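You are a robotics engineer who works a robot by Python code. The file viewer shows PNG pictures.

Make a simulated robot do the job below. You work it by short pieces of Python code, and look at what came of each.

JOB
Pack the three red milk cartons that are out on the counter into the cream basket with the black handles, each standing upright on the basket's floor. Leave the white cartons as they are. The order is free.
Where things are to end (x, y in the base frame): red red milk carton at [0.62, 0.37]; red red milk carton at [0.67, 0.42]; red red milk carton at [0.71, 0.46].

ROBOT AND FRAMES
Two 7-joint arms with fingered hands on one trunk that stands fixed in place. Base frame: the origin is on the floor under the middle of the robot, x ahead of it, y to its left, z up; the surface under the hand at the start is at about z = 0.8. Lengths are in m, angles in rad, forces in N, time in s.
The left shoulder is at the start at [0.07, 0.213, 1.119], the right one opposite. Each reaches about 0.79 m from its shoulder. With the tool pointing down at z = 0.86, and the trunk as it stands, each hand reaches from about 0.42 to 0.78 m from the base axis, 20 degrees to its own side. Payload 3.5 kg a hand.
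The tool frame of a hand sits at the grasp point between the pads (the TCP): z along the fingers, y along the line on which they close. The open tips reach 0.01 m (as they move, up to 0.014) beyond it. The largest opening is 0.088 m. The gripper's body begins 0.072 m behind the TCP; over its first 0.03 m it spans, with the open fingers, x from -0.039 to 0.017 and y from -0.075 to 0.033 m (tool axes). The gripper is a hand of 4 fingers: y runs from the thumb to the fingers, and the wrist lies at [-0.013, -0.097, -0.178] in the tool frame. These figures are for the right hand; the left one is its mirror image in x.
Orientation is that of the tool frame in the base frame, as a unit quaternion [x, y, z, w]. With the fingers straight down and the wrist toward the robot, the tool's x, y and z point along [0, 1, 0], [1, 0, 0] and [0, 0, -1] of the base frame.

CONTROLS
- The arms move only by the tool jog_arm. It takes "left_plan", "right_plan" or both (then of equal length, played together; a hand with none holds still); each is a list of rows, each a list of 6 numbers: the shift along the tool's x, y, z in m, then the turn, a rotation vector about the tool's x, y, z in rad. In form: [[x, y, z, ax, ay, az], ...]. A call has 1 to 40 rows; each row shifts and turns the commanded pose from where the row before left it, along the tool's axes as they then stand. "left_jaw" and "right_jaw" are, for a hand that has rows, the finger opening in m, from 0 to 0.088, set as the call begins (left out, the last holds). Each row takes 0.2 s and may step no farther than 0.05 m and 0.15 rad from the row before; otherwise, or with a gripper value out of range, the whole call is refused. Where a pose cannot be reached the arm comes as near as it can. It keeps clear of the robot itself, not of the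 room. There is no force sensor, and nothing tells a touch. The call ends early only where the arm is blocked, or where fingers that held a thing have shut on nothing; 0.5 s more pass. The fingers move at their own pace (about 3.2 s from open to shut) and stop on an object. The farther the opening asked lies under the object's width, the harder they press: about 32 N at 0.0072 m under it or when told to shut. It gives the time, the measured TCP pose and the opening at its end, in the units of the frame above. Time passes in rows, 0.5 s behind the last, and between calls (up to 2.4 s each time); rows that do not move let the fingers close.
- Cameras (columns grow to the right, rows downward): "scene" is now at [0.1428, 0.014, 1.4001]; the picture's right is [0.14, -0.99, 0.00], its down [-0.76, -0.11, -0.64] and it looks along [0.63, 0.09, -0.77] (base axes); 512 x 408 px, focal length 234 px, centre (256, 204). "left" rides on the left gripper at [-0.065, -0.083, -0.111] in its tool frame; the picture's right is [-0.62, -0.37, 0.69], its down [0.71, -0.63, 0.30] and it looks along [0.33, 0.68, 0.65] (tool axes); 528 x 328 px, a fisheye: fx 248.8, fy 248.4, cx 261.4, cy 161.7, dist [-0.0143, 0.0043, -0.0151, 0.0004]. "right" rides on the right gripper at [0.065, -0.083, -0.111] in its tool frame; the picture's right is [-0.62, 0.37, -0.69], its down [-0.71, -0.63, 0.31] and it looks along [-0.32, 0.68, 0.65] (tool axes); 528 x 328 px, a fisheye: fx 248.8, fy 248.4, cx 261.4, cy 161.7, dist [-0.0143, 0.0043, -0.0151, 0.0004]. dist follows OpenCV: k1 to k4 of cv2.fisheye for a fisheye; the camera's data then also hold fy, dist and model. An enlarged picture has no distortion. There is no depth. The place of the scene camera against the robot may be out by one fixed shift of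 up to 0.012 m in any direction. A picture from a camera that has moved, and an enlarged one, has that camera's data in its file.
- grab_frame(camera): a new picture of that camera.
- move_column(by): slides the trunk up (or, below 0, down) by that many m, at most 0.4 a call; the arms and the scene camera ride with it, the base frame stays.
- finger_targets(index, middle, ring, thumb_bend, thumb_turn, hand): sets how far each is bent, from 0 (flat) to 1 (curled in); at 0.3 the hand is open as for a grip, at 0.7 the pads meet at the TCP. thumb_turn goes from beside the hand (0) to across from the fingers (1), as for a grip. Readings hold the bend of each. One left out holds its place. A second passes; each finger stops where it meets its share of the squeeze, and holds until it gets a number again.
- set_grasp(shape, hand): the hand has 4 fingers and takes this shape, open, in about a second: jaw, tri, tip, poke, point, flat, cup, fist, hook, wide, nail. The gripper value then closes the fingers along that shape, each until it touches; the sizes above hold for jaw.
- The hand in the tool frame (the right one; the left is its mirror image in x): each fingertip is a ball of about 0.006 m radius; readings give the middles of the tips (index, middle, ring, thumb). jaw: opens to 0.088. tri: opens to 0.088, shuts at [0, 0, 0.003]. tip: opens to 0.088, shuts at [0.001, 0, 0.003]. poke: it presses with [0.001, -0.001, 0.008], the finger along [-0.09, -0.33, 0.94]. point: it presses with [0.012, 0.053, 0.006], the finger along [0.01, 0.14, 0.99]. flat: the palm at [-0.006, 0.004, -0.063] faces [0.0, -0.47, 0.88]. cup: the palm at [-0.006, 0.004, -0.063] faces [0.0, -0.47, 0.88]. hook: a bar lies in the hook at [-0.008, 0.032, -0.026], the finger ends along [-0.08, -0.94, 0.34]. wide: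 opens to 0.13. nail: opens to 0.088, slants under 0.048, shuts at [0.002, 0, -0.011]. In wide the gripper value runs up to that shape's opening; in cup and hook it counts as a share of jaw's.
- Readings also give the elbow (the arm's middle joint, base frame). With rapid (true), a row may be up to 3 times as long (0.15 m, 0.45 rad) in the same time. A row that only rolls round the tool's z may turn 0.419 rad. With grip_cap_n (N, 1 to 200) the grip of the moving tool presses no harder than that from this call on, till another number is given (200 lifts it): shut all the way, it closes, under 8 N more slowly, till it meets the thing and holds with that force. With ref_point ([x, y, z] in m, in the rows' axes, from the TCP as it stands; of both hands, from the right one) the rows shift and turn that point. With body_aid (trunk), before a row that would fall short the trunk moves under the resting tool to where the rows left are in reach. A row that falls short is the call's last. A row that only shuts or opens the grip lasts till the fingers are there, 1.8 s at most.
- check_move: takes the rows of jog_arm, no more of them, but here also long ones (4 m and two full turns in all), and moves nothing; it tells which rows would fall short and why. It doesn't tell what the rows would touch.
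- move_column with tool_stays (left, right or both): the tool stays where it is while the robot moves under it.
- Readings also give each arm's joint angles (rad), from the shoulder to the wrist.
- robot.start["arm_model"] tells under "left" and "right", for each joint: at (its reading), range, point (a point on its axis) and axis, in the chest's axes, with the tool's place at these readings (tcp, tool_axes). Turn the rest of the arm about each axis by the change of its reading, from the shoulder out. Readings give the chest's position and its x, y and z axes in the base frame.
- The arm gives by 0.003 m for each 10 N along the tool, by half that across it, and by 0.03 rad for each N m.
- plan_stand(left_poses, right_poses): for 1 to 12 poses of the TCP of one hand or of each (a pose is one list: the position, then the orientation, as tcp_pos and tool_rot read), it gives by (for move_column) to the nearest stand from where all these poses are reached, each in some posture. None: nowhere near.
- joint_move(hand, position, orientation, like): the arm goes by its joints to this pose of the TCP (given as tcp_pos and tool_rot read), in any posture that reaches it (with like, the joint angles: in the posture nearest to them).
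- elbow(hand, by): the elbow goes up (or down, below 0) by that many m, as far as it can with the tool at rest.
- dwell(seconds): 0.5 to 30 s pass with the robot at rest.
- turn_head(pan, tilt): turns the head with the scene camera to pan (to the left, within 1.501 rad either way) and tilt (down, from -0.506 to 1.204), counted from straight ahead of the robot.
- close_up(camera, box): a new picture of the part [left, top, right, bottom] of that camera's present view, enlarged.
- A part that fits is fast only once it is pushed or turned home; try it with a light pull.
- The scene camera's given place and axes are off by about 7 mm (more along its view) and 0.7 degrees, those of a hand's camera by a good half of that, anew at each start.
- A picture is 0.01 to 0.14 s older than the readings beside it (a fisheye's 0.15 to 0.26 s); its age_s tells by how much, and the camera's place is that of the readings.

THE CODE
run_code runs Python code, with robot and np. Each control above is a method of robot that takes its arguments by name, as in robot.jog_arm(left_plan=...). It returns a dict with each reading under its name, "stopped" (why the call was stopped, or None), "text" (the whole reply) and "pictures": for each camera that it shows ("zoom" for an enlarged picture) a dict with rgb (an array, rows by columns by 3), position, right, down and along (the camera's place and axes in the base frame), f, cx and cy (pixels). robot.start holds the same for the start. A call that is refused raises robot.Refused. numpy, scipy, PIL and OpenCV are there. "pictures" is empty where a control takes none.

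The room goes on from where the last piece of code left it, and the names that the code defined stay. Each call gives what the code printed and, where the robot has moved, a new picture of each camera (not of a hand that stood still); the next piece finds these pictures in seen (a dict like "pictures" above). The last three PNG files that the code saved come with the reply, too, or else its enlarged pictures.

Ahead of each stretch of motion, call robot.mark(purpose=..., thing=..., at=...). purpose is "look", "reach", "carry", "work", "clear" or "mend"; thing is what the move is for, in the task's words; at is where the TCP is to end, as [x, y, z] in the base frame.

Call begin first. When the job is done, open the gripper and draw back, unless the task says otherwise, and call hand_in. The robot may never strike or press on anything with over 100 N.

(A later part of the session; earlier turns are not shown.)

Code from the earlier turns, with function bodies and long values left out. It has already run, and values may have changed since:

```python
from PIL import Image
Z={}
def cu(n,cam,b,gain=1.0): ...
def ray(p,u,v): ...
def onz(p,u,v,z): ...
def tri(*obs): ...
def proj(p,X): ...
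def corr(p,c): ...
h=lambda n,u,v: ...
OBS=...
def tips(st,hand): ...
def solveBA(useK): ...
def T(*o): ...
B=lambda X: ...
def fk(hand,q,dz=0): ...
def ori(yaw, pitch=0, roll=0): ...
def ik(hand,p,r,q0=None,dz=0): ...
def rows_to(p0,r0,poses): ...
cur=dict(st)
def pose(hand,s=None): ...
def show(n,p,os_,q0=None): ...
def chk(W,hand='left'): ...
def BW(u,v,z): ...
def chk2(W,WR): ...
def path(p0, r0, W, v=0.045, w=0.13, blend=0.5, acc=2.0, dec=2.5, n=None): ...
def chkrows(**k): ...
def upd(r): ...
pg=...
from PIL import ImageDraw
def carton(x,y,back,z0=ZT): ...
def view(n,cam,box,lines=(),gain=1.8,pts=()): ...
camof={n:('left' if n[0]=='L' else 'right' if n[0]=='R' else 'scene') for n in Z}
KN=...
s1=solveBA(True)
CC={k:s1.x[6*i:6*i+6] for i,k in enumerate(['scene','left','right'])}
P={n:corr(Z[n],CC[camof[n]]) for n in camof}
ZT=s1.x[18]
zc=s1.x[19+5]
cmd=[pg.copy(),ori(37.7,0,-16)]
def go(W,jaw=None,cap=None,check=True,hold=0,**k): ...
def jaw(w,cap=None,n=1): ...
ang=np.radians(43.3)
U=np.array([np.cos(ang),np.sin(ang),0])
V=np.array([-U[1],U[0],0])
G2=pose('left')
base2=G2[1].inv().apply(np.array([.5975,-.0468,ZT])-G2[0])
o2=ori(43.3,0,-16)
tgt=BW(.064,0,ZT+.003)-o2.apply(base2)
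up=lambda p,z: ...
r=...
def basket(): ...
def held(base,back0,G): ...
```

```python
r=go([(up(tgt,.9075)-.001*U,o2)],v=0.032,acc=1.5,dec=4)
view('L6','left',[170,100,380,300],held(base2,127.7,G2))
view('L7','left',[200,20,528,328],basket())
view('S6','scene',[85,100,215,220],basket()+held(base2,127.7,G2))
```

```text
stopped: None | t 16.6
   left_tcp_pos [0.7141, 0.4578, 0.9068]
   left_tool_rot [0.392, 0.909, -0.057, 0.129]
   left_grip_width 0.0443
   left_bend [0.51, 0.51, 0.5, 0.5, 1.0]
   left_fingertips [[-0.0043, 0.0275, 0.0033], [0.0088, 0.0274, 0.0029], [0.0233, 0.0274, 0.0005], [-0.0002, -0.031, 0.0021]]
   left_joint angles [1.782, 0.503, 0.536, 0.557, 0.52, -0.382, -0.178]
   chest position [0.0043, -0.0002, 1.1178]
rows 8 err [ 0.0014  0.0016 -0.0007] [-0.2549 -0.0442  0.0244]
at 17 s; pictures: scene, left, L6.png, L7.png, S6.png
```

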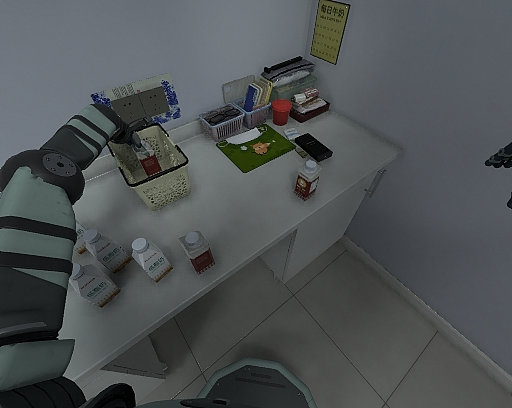

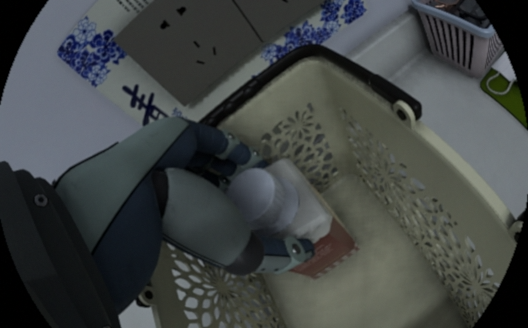

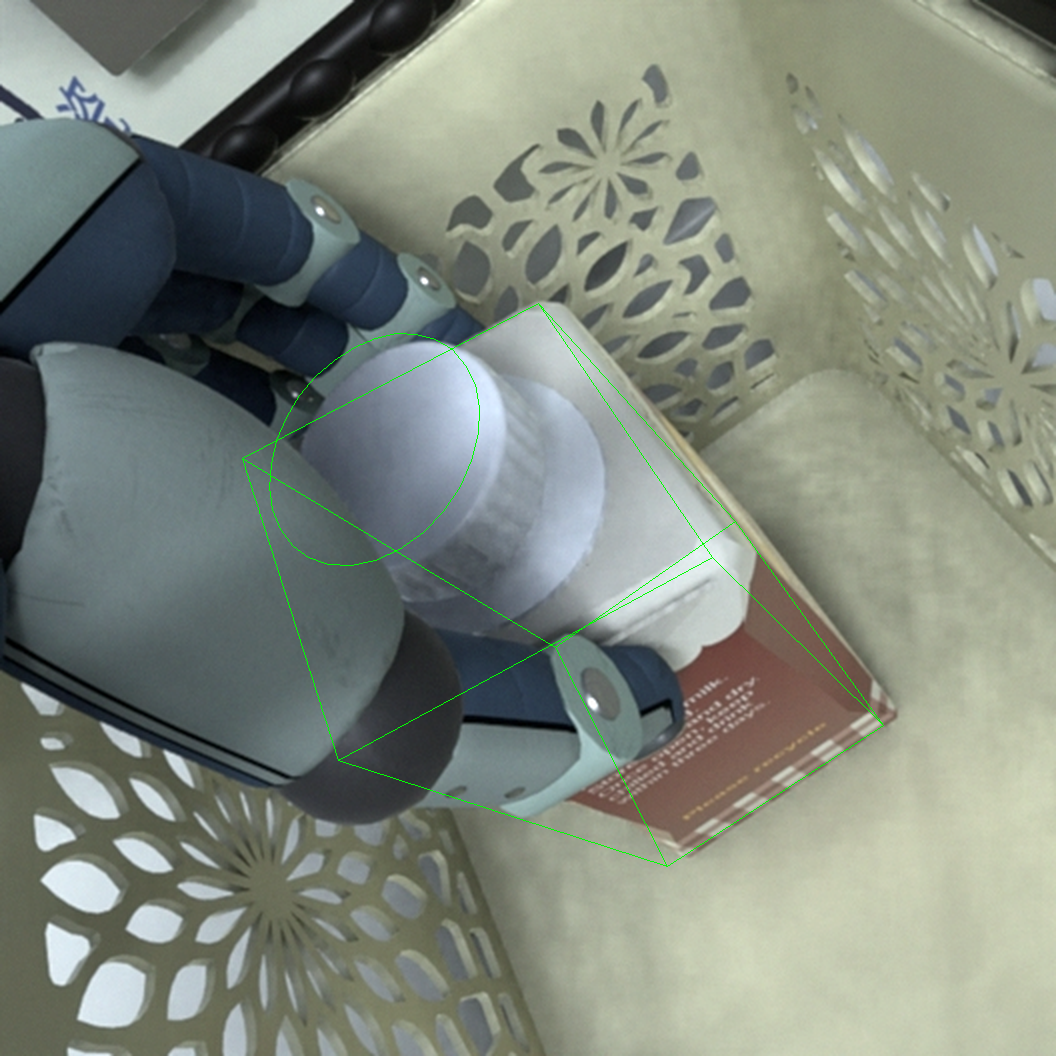

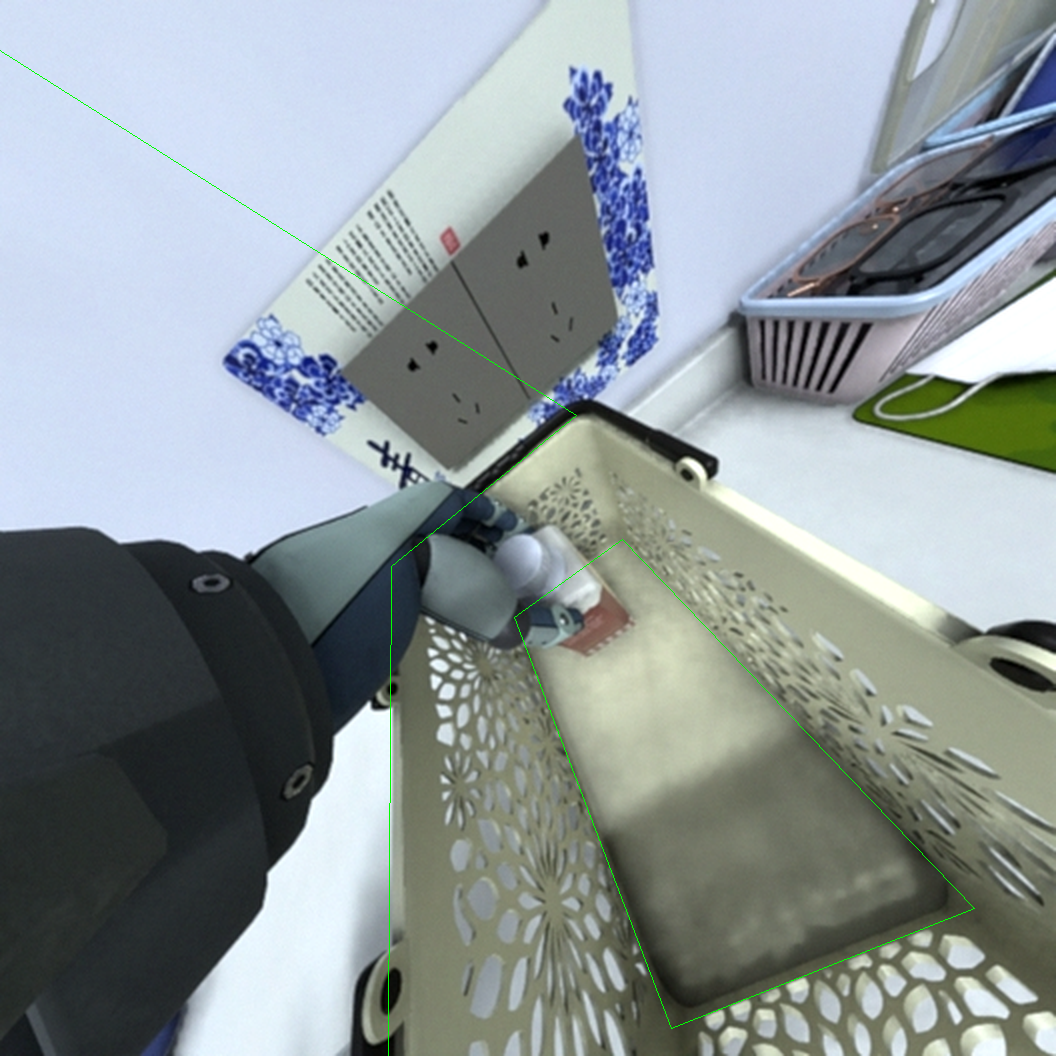

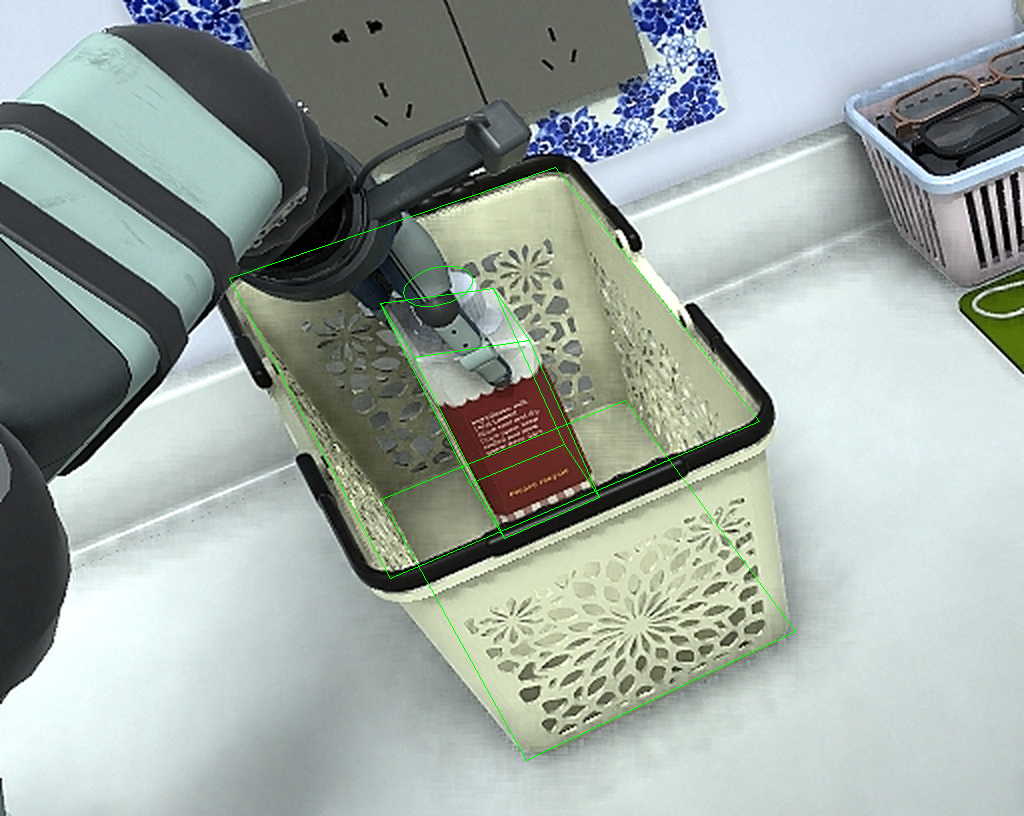

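```python
p,q=pose('left')
def intool(n,u,v,x):
    o,d=ray(P[n],u/2,v/2);o=np.array([-.065,-.083,-.111])+q.inv().apply(o-Z[n]['position']);d=q.inv().apply(d);return o+d*(x-o[0])/d[0]
print('PIP',intool('L6',324,209,-.0165),'DIP',intool('L6',427,279,-.0145),'thIP',intool('L6',598,693,-.012))
q0=[1.8,0,0,.8,0,-.3,-.3]
show('c3',[.681,-.084,.898],[(-40,0,14),(-40,2,14),(-40,3,16),(-40,0,20)],q0)
show('c3up',[.68,-.08,.97],[(-40,0,14),(-40,2,14),(-40,3,16),(-40,0,20)],q0)
show('mid',BW(0,0,.9),[(-46.7,2,14),(-46.7,3,16),(-46.7,0,20)],q0)
show('midup',BW(0,0,1.07),[(-46.7,2,14),(-46.7,3,16),(-46.7,0,20)],q0)
for pit,rol in [(2,15),(2,17)]:
    o=ori(-40,pit,rol);om=ori(-46.7,pit,rol)
    print('cam at mid',B(BW(0,0,.901)+om.apply([-.065,-.083,-.111])))
    W=[(up(cmd[0],.975)-.004*U,cmd[1]),(BW(-.02,-.07,1.02),ori(20,0,-8)),([.67,.08,1.01],ori(-25,pit,8)),([.678,-.084,.965],o)]
    L=path(cmd[0],cmd[1],W)
    a=rows_to(cmd[0],cmd[1],L+[([.679,-.086,.898],o),([.677,-.08,.95],o),([.655,.15,1.075],o),(BW(-.005,-.03,1.075),om),(BW(0,0,1.04),om),(BW(0,0,.90),om)])
    print(len(L));chkrows(left_plan=a)
```

```text
PIP [-0.0165  0.033  -0.0345] DIP [-0.0145  0.0302 -0.0136] thIP [-0.012  -0.0406 -0.0228]
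c3 (-40, 0, 14) 0.0001 [ 1.75 -0.4   0.52  0.49  0.45 -0.47 -0.82] elbow [0.34 0.08 1.14] wr 0.579
c3 (-40, 2, 14) 0.0 [ 1.84 -0.4   0.32  0.67  0.21 -0.41 -0.56] elbow [0.34 0.09 1.16] wr 0.574
c3 (-40, 3, 16) 0.0 [ 1.86 -0.4   0.34  0.72  0.24 -0.35 -0.58] elbow [0.33 0.09 1.17] wr 0.57
c3 (-40, 0, 20) 0.0029 [ 1.73 -0.4   0.73  0.49  0.65 -0.28 -1.08] elbow [0.33 0.08 1.14] wr 0.573
c3up (-40, 0, 14) 0.0 [ 1.97 -0.4   0.34  0.64  0.23 -0.59 -0.55] elbow [0.33 0.09 1.2 ] wr 0.576
c3up (-40, 2, 14) 0.0 [ 2.02 -0.4   0.26  0.74  0.1  -0.52 -0.43] elbow [0.32 0.09 1.21] wr 0.57
c3up (-40, 3, 16) 0.0 [ 2.04 -0.4   0.29  0.79  0.15 -0.46 -0.47] elbow [0.32 0.09 1.22] wr 0.565
c3up (-40, 0, 20) 0.0008 [ 1.91 -0.4   0.65  0.55  0.63 -0.45 -0.97] elbow [0.33 0.08 1.18] wr 0.57
mid (-46.7, 2, 14) 0.0 [ 1.83  0.57 -0.03  0.64 -0.68 -0.67 -0.92] elbow [0.32 0.37 1.15] wr 0.564
mid (-46.7, 3, 16) 0.0 [ 1.86  0.56 -0.11  0.7  -0.72 -0.57 -0.92] elbow [0.32 0.37 1.16] wr 0.558
mid (-46.7, 0, 20) 0.0 [ 1.94  0.48 -0.25  0.85 -0.69 -0.44 -0.95] elbow [0.32 0.35 1.19] wr 0.547
midup (-46.7, 2, 14) 0.0 [ 2.1   0.57  0.11  0.54 -0.49 -1.06 -0.94] elbow [0.3  0.37 1.22] wr 0.575
midup (-46.7, 3, 16) 0.0 [ 2.15  0.56  0.02  0.62 -0.57 -0.97 -0.9 ] elbow [0.3  0.37 1.23] wr 0.569
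midup (-46.7, 0, 20) 0.0 [ 2.22  0.49 -0.16  0.74 -0.62 -0.83 -0.88] elbow [0.29 0.36 1.25] wr 0.559
cam at mid [-0.0907  0.0868  0.9885]
18
['every row is in reach']
cam at mid [-0.0937  0.0868  0.9853]
18
['every row is in reach']
at 17 s; pictures: scene
```

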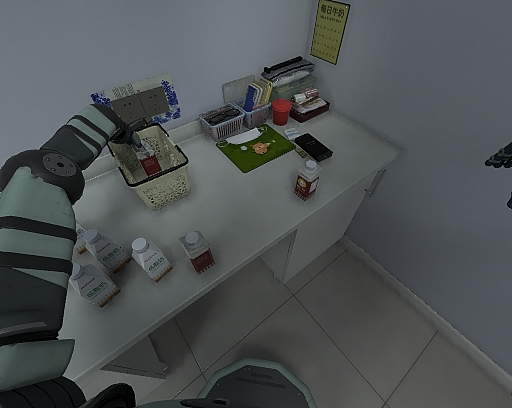

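```python
robot.mark(purpose='clear',thing='red milk carton',at=up(cmd[0],.98).round(3).tolist())
jaw(0.061)
o3=ori(-39.9,3,13)
c3=np.array([.6812,-.0843,ZT])
xh=np.array([np.cos(np.radians(50.1)),np.sin(np.radians(50.1)),0]);yh=np.array([xh[1],-xh[0],0])
g3=up(c3-.004*xh+.002*yh,.898)
robot.mark(purpose='reach',thing='red milk carton',at=g3.round(3).tolist())
r=go([(up(cmd[0],.985)-.002*U,cmd[1]),(BW(-.02,-.07,1.02),ori(22,0,-9)),([.665,.07,1.01],ori(-25,2,8)),(up(g3,.965),o3)],acc=3)
L3_=carton(c3[0],c3[1],-39.9,ZT)
view('L8','left',[220,100,410,300],L3_,pts=tips(cur,'left'))
view('R8','right',[15,0,125,90],L3_,pts=tips(cur,'left'))
view('S8','scene',[85,100,215,220],basket()+carton(*BW(.064,0,0)[:2],133.3,ZT+.003))
```

```text
stopped: None | t 18.5
   left_tcp_pos [0.7119, 0.4567, 0.9081]
   left_tool_rot [0.392, 0.909, -0.057, 0.129]
   left_grip_width 0.0609
   left_bend [0.42, 0.42, 0.43, 0.42, 0.99]
   left_fingertips [[-0.005, 0.0378, 0.0023], [0.0088, 0.0374, 0.0025], [0.0233, 0.037, 0.0001], [-0.0004, -0.0368, 0.0035]]
   left_joint angles [1.789, 0.504, 0.538, 0.572, 0.524, -0.372, -0.178]
   chest position [0.0041, -0.0002, 1.1178]
stopped: None | t 23.1
   left_tcp_pos [0.6795, -0.0888, 0.9658]
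   left_tool_rot [0.901, 0.418, 0.111, -0.023]
   left_grip_width 0.0609
   left_bend [0.42, 0.42, 0.43, 0.42, 0.99]
   left_fingertips [[-0.005, 0.0378, 0.0023], [0.0088, 0.0374, 0.0025], [0.0233, 0.037, 0.0001], [-0.0004, -0.0368, 0.0035]]
   left_joint angles [1.972, -0.333, 0.564, 0.714, 0.386, -0.452, -0.724]
   chest position [0.0041, -0.0019, 1.1189]
rows 18 err [-0.0007 -0.0001  0.0008] [-0.2627  0.1956  0.007 ]
at 23 s; pictures: scene, left, L8.png, R8.png, S8.png
```

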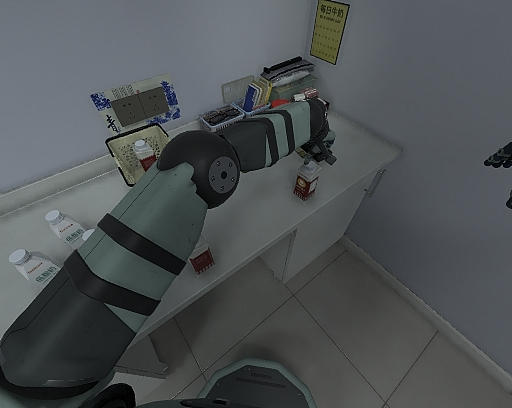

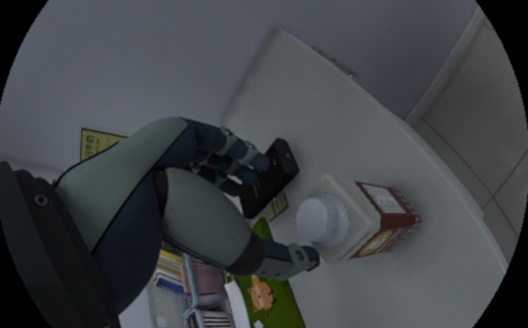

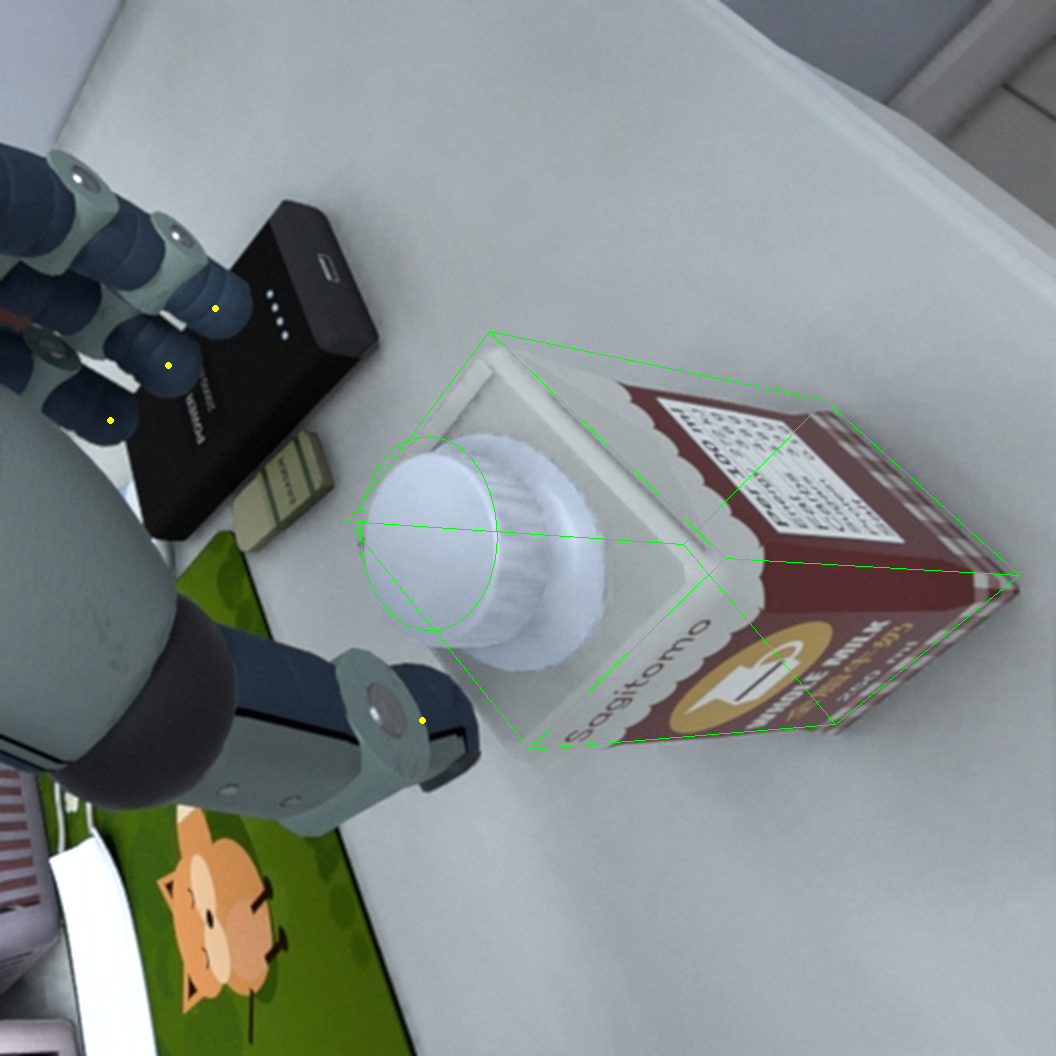

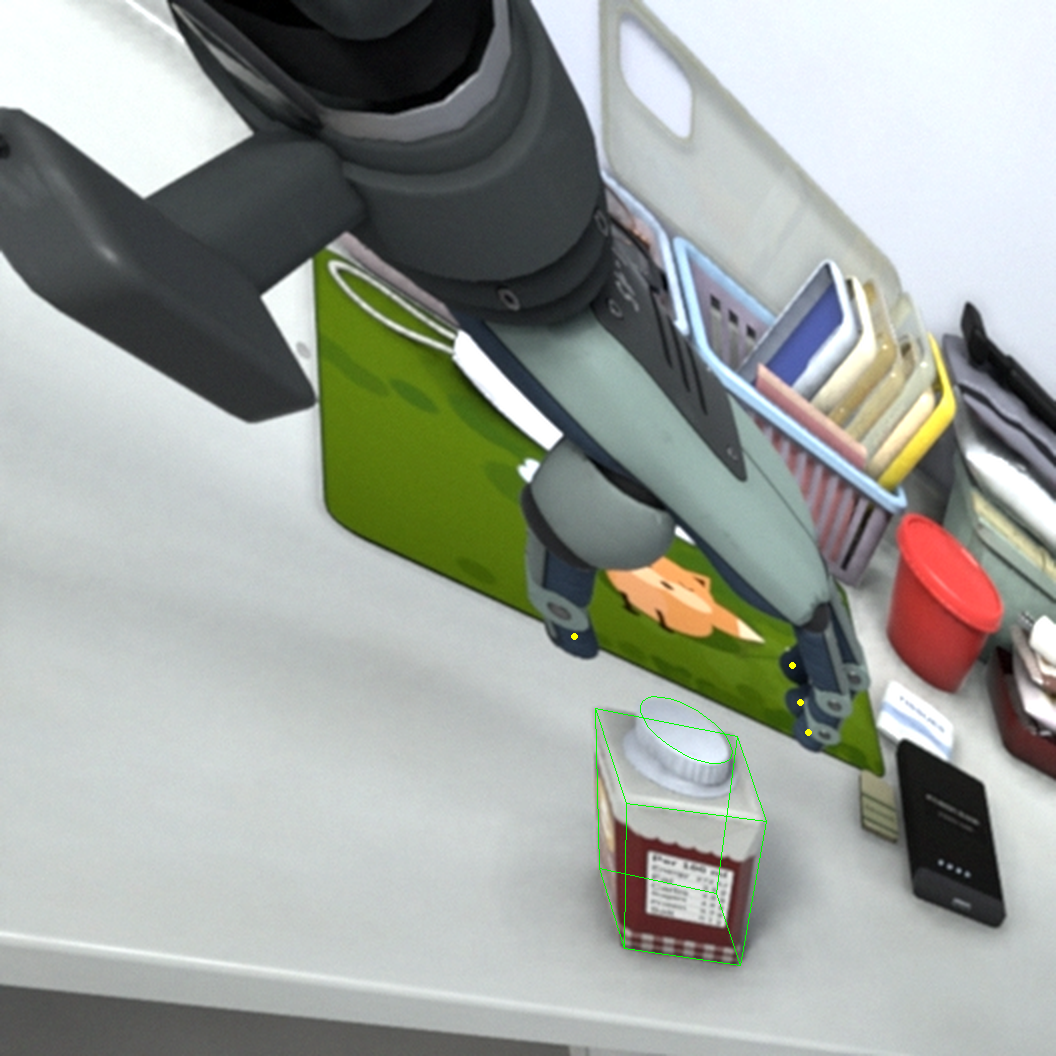

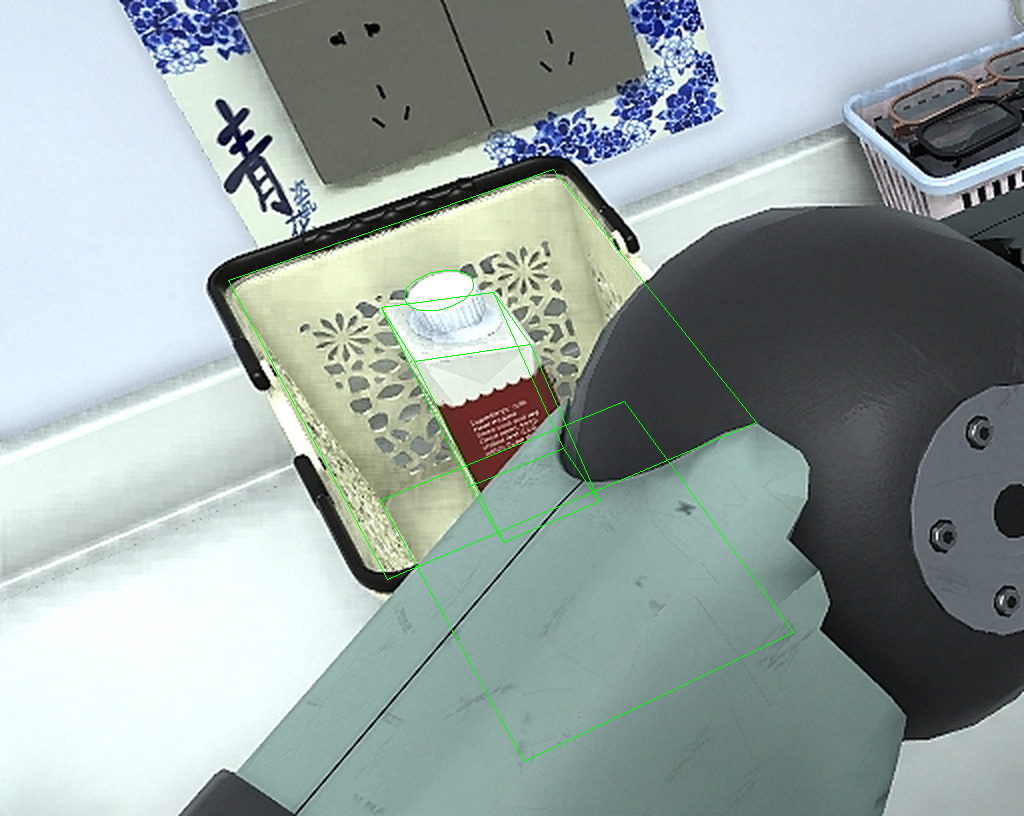

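```python
cr=np.array([-.62,-.37,.69]);cd=np.array([.71,-.63,.30]);ca=np.array([.33,.68,.65]);c0=np.array([-.065,-.083,-.111])
def cambox(p,q,a=(-.03,.03),b=(-.0125,.0125),c=(-.025,-.001)):
    V8={(i,j,k):p+q.apply(c0+a[i]*cr+b[j]*cd+c[k]*ca) for i in(0,1) for j in(0,1) for k in(0,1)}
    return [np.array([V8[m],V8[n]]) for m in V8 for n in V8 if m<n and sum(x!=y for x,y in zip(m,n))==1]
p,q=pose('left')
view('R9','right',[0,0,110,90],cambox(p,q))
view('S9','scene',[280,110,360,200],cambox(p,q),gain=2.5)
im=Image.fromarray(np.clip(Z['S6']['rgb']*2.,0,255).astype(np.uint8)).resize((1024,816),Image.LANCZOS);d=ImageDraw.Draw(im)
for l in cambox(np.array([.713,.457,.9075]),o2):d.line([tuple(x) for x in proj(P['S6'],l)*2],fill=(0,255,0))
im.save('S6b.png')
```

```text
at 23 s; pictures: R9.png, S9.png, S6b.png
```

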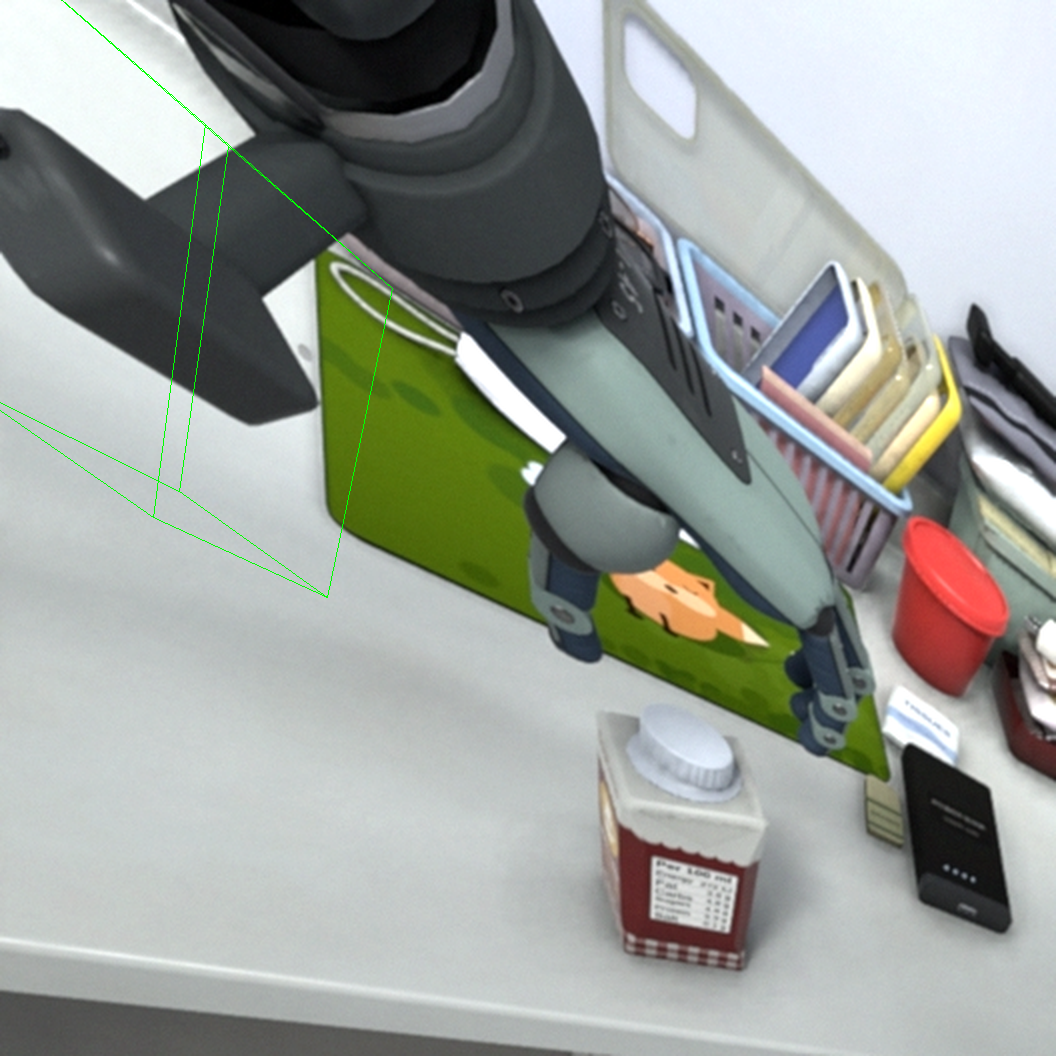

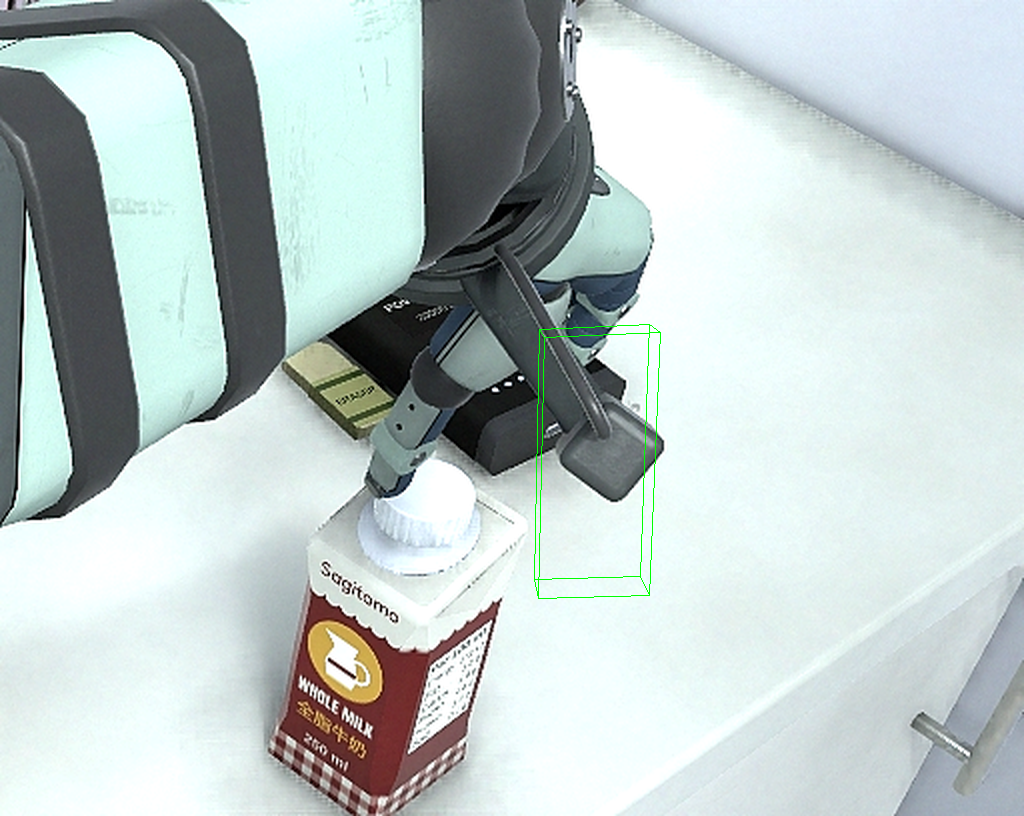

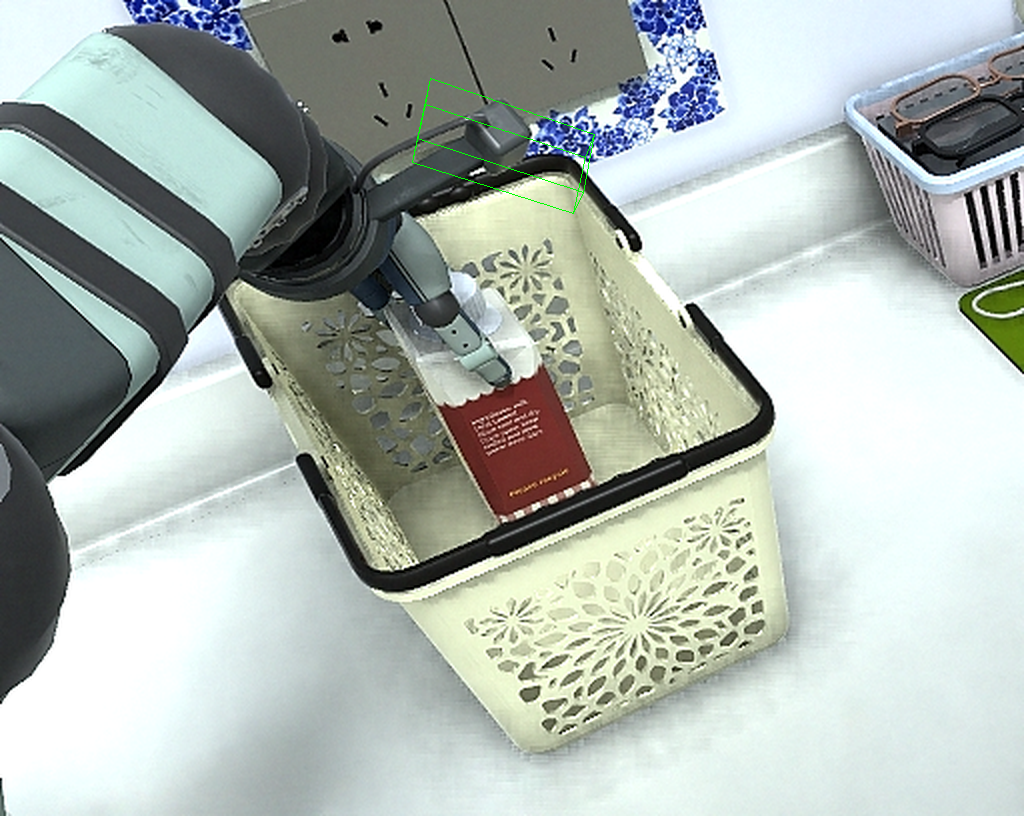

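```python
g3=g3-.001*yh
r=go([(g3,o3)],jaw=0.072,v=0.027,acc=2,dec=2)
if r and r['stopped'] is None: jaw(0.0,cap=15)
view('L10','left',[170,100,400,300],L3_,pts=tips(cur,'left'))
view('R10','right',[15,0,125,90],L3_,pts=tips(cur,'left'))
view('S10','scene',[270,130,350,210],L3_,gain=2.2)
```

```text
stopped: None | t 24.4
   left_tcp_pos [0.679, -0.0881, 0.8998]
   left_tool_rot [0.901, 0.418, 0.111, -0.023]
   left_grip_width 0.072
   left_bend [0.38, 0.37, 0.37, 0.37, 0.98]
   left_fingertips [[-0.0047, 0.0411, 0.0033], [0.0086, 0.0422, 0.0032], [0.0225, 0.0424, 0.0002], [-0.0001, -0.0436, 0.0036]]
   left_joint angles [1.848, -0.339, 0.524, 0.724, 0.342, -0.333, -0.721]
   chest position [0.0042, -0.0019, 1.1189]
rows 5 err [-0.0004 -0.0001  0.0018] [-0.2627  0.1956  0.007 ]
stopped: None | t 26.3
   left_tcp_pos [0.6793, -0.087, 0.8974]
   left_tool_rot [0.902, 0.418, 0.11, -0.024]
   left_grip_width 0.0447
   left_bend [0.5, 0.5, 0.5, 0.5, 1.0]
   left_fingertips [[-0.0049, 0.0283, 0.0027], [0.0092, 0.0282, 0.0027], [0.0235, 0.0293, 0.0005], [-0.0002, -0.031, 0.0033]]
   left_joint angles [1.847, -0.339, 0.524, 0.721, 0.342, -0.339, -0.721]
   chest position [0.0043, -0.0019, 1.1189]
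at 26 s; pictures: scene, left, L10.png, R10.png, S10.png
```

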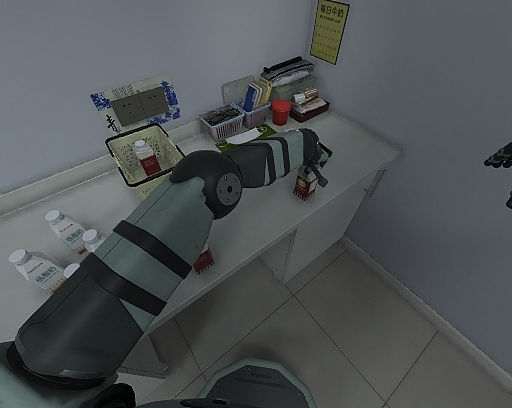

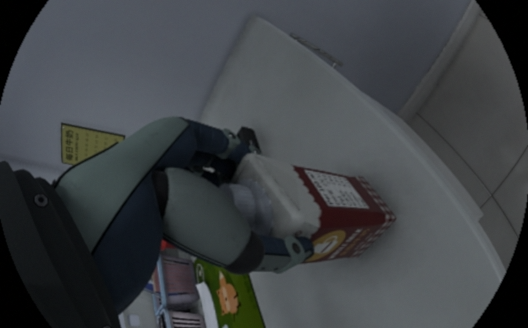

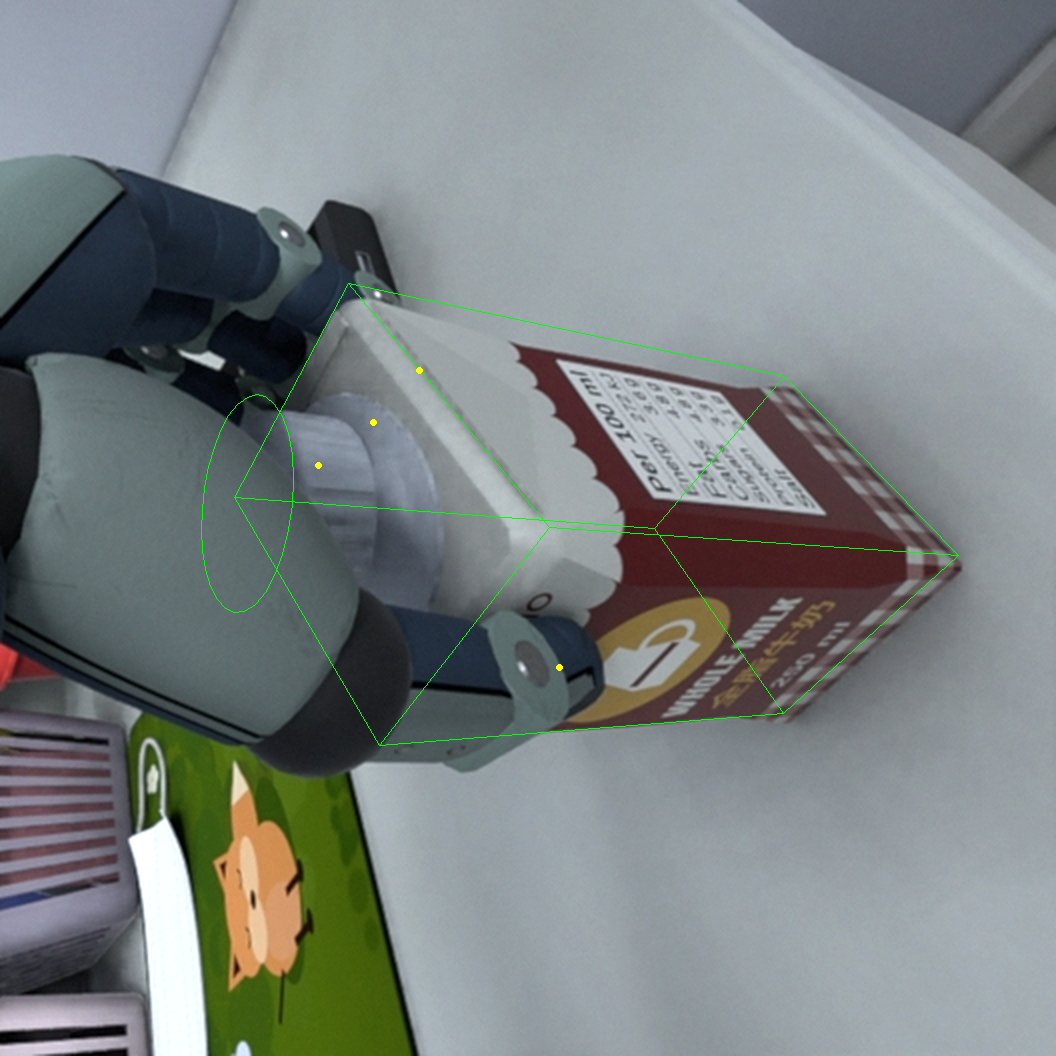

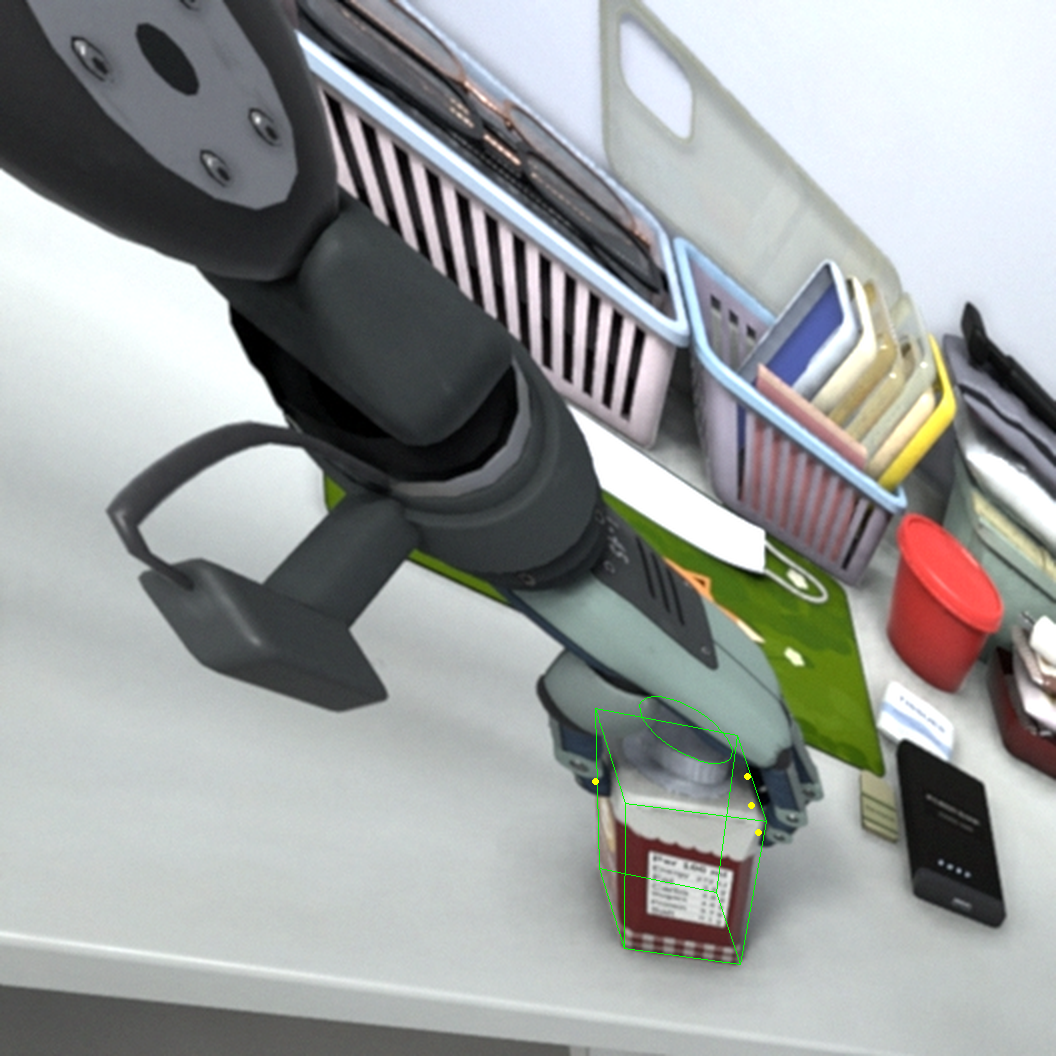

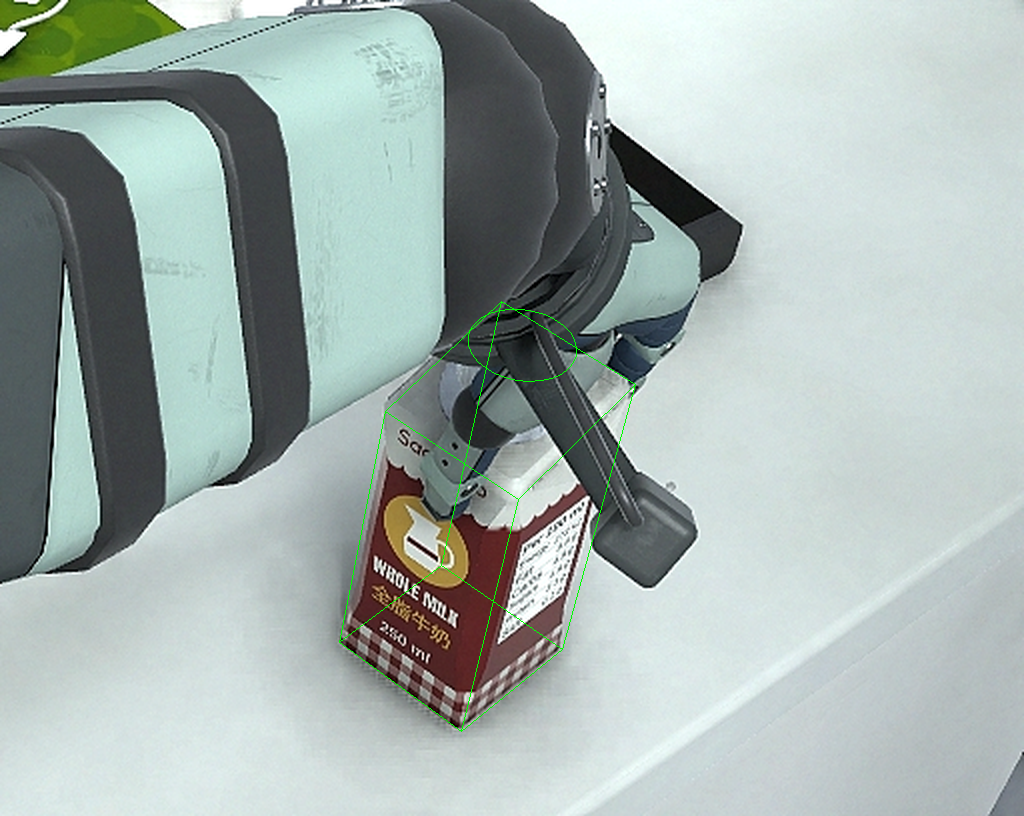

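```python
G3=(cmd[0].copy(),cmd[1]);base3=G3[1].inv().apply(c3-.0008*yh-G3[0])
om=ori(-46.7,3,13)
tgt=BW(.003,0,ZT+.003)-om.apply(base3);print(tgt)
robot.mark(purpose='carry',thing='red milk carton',at=tgt.round(3).tolist())
r=go([([.677,-.083,.95],cmd[1]),([.652,.13,1.073],ori(-44,3,13)),(up(tgt,1.075)-.018*U-.02*V,om),(up(tgt,1.03)-.009*U,om)],v=0.042,blend=.6)
far=carton(*BW(.064,0,0)[:2],133.3,ZT+.003)
view('L11','left',[170,100,400,300],held(base3,-39.9,G3))
view('L12','left',[270,120,470,320],basket()+far+held(base3,-39.9,G3))
view('S11','scene',[85,80,215,220],basket()+far+held(base3,-39.9,G3))
```

```text
[0.6635 0.4113 0.901 ]
stopped: None | t 30.9
   left_tcp_pos [0.6557, 0.406, 1.0291]
   left_tool_rot [0.924, 0.364, 0.116, -0.019]
   left_grip_width 0.0438
   left_bend [0.5, 0.5, 0.5, 0.5, 1.0]
   left_fingertips [[-0.0068, 0.0269, 0.0028], [0.0092, 0.0282, 0.0027], [0.0236, 0.0288, 0.0009], [-0.0002, -0.031, 0.0033]]
   left_joint angles [2.217, 0.644, 0.264, 0.88, -0.044, -0.894, -1.365]
   chest position [0.0038, 0.002, 1.1182]
rows 17 err [-0.0013  0.0009 -0.0009] [ 0.1981 -0.0742  0.0604]
at 31 s; pictures: scene, left, L11.png, L12.png, S11.png
```

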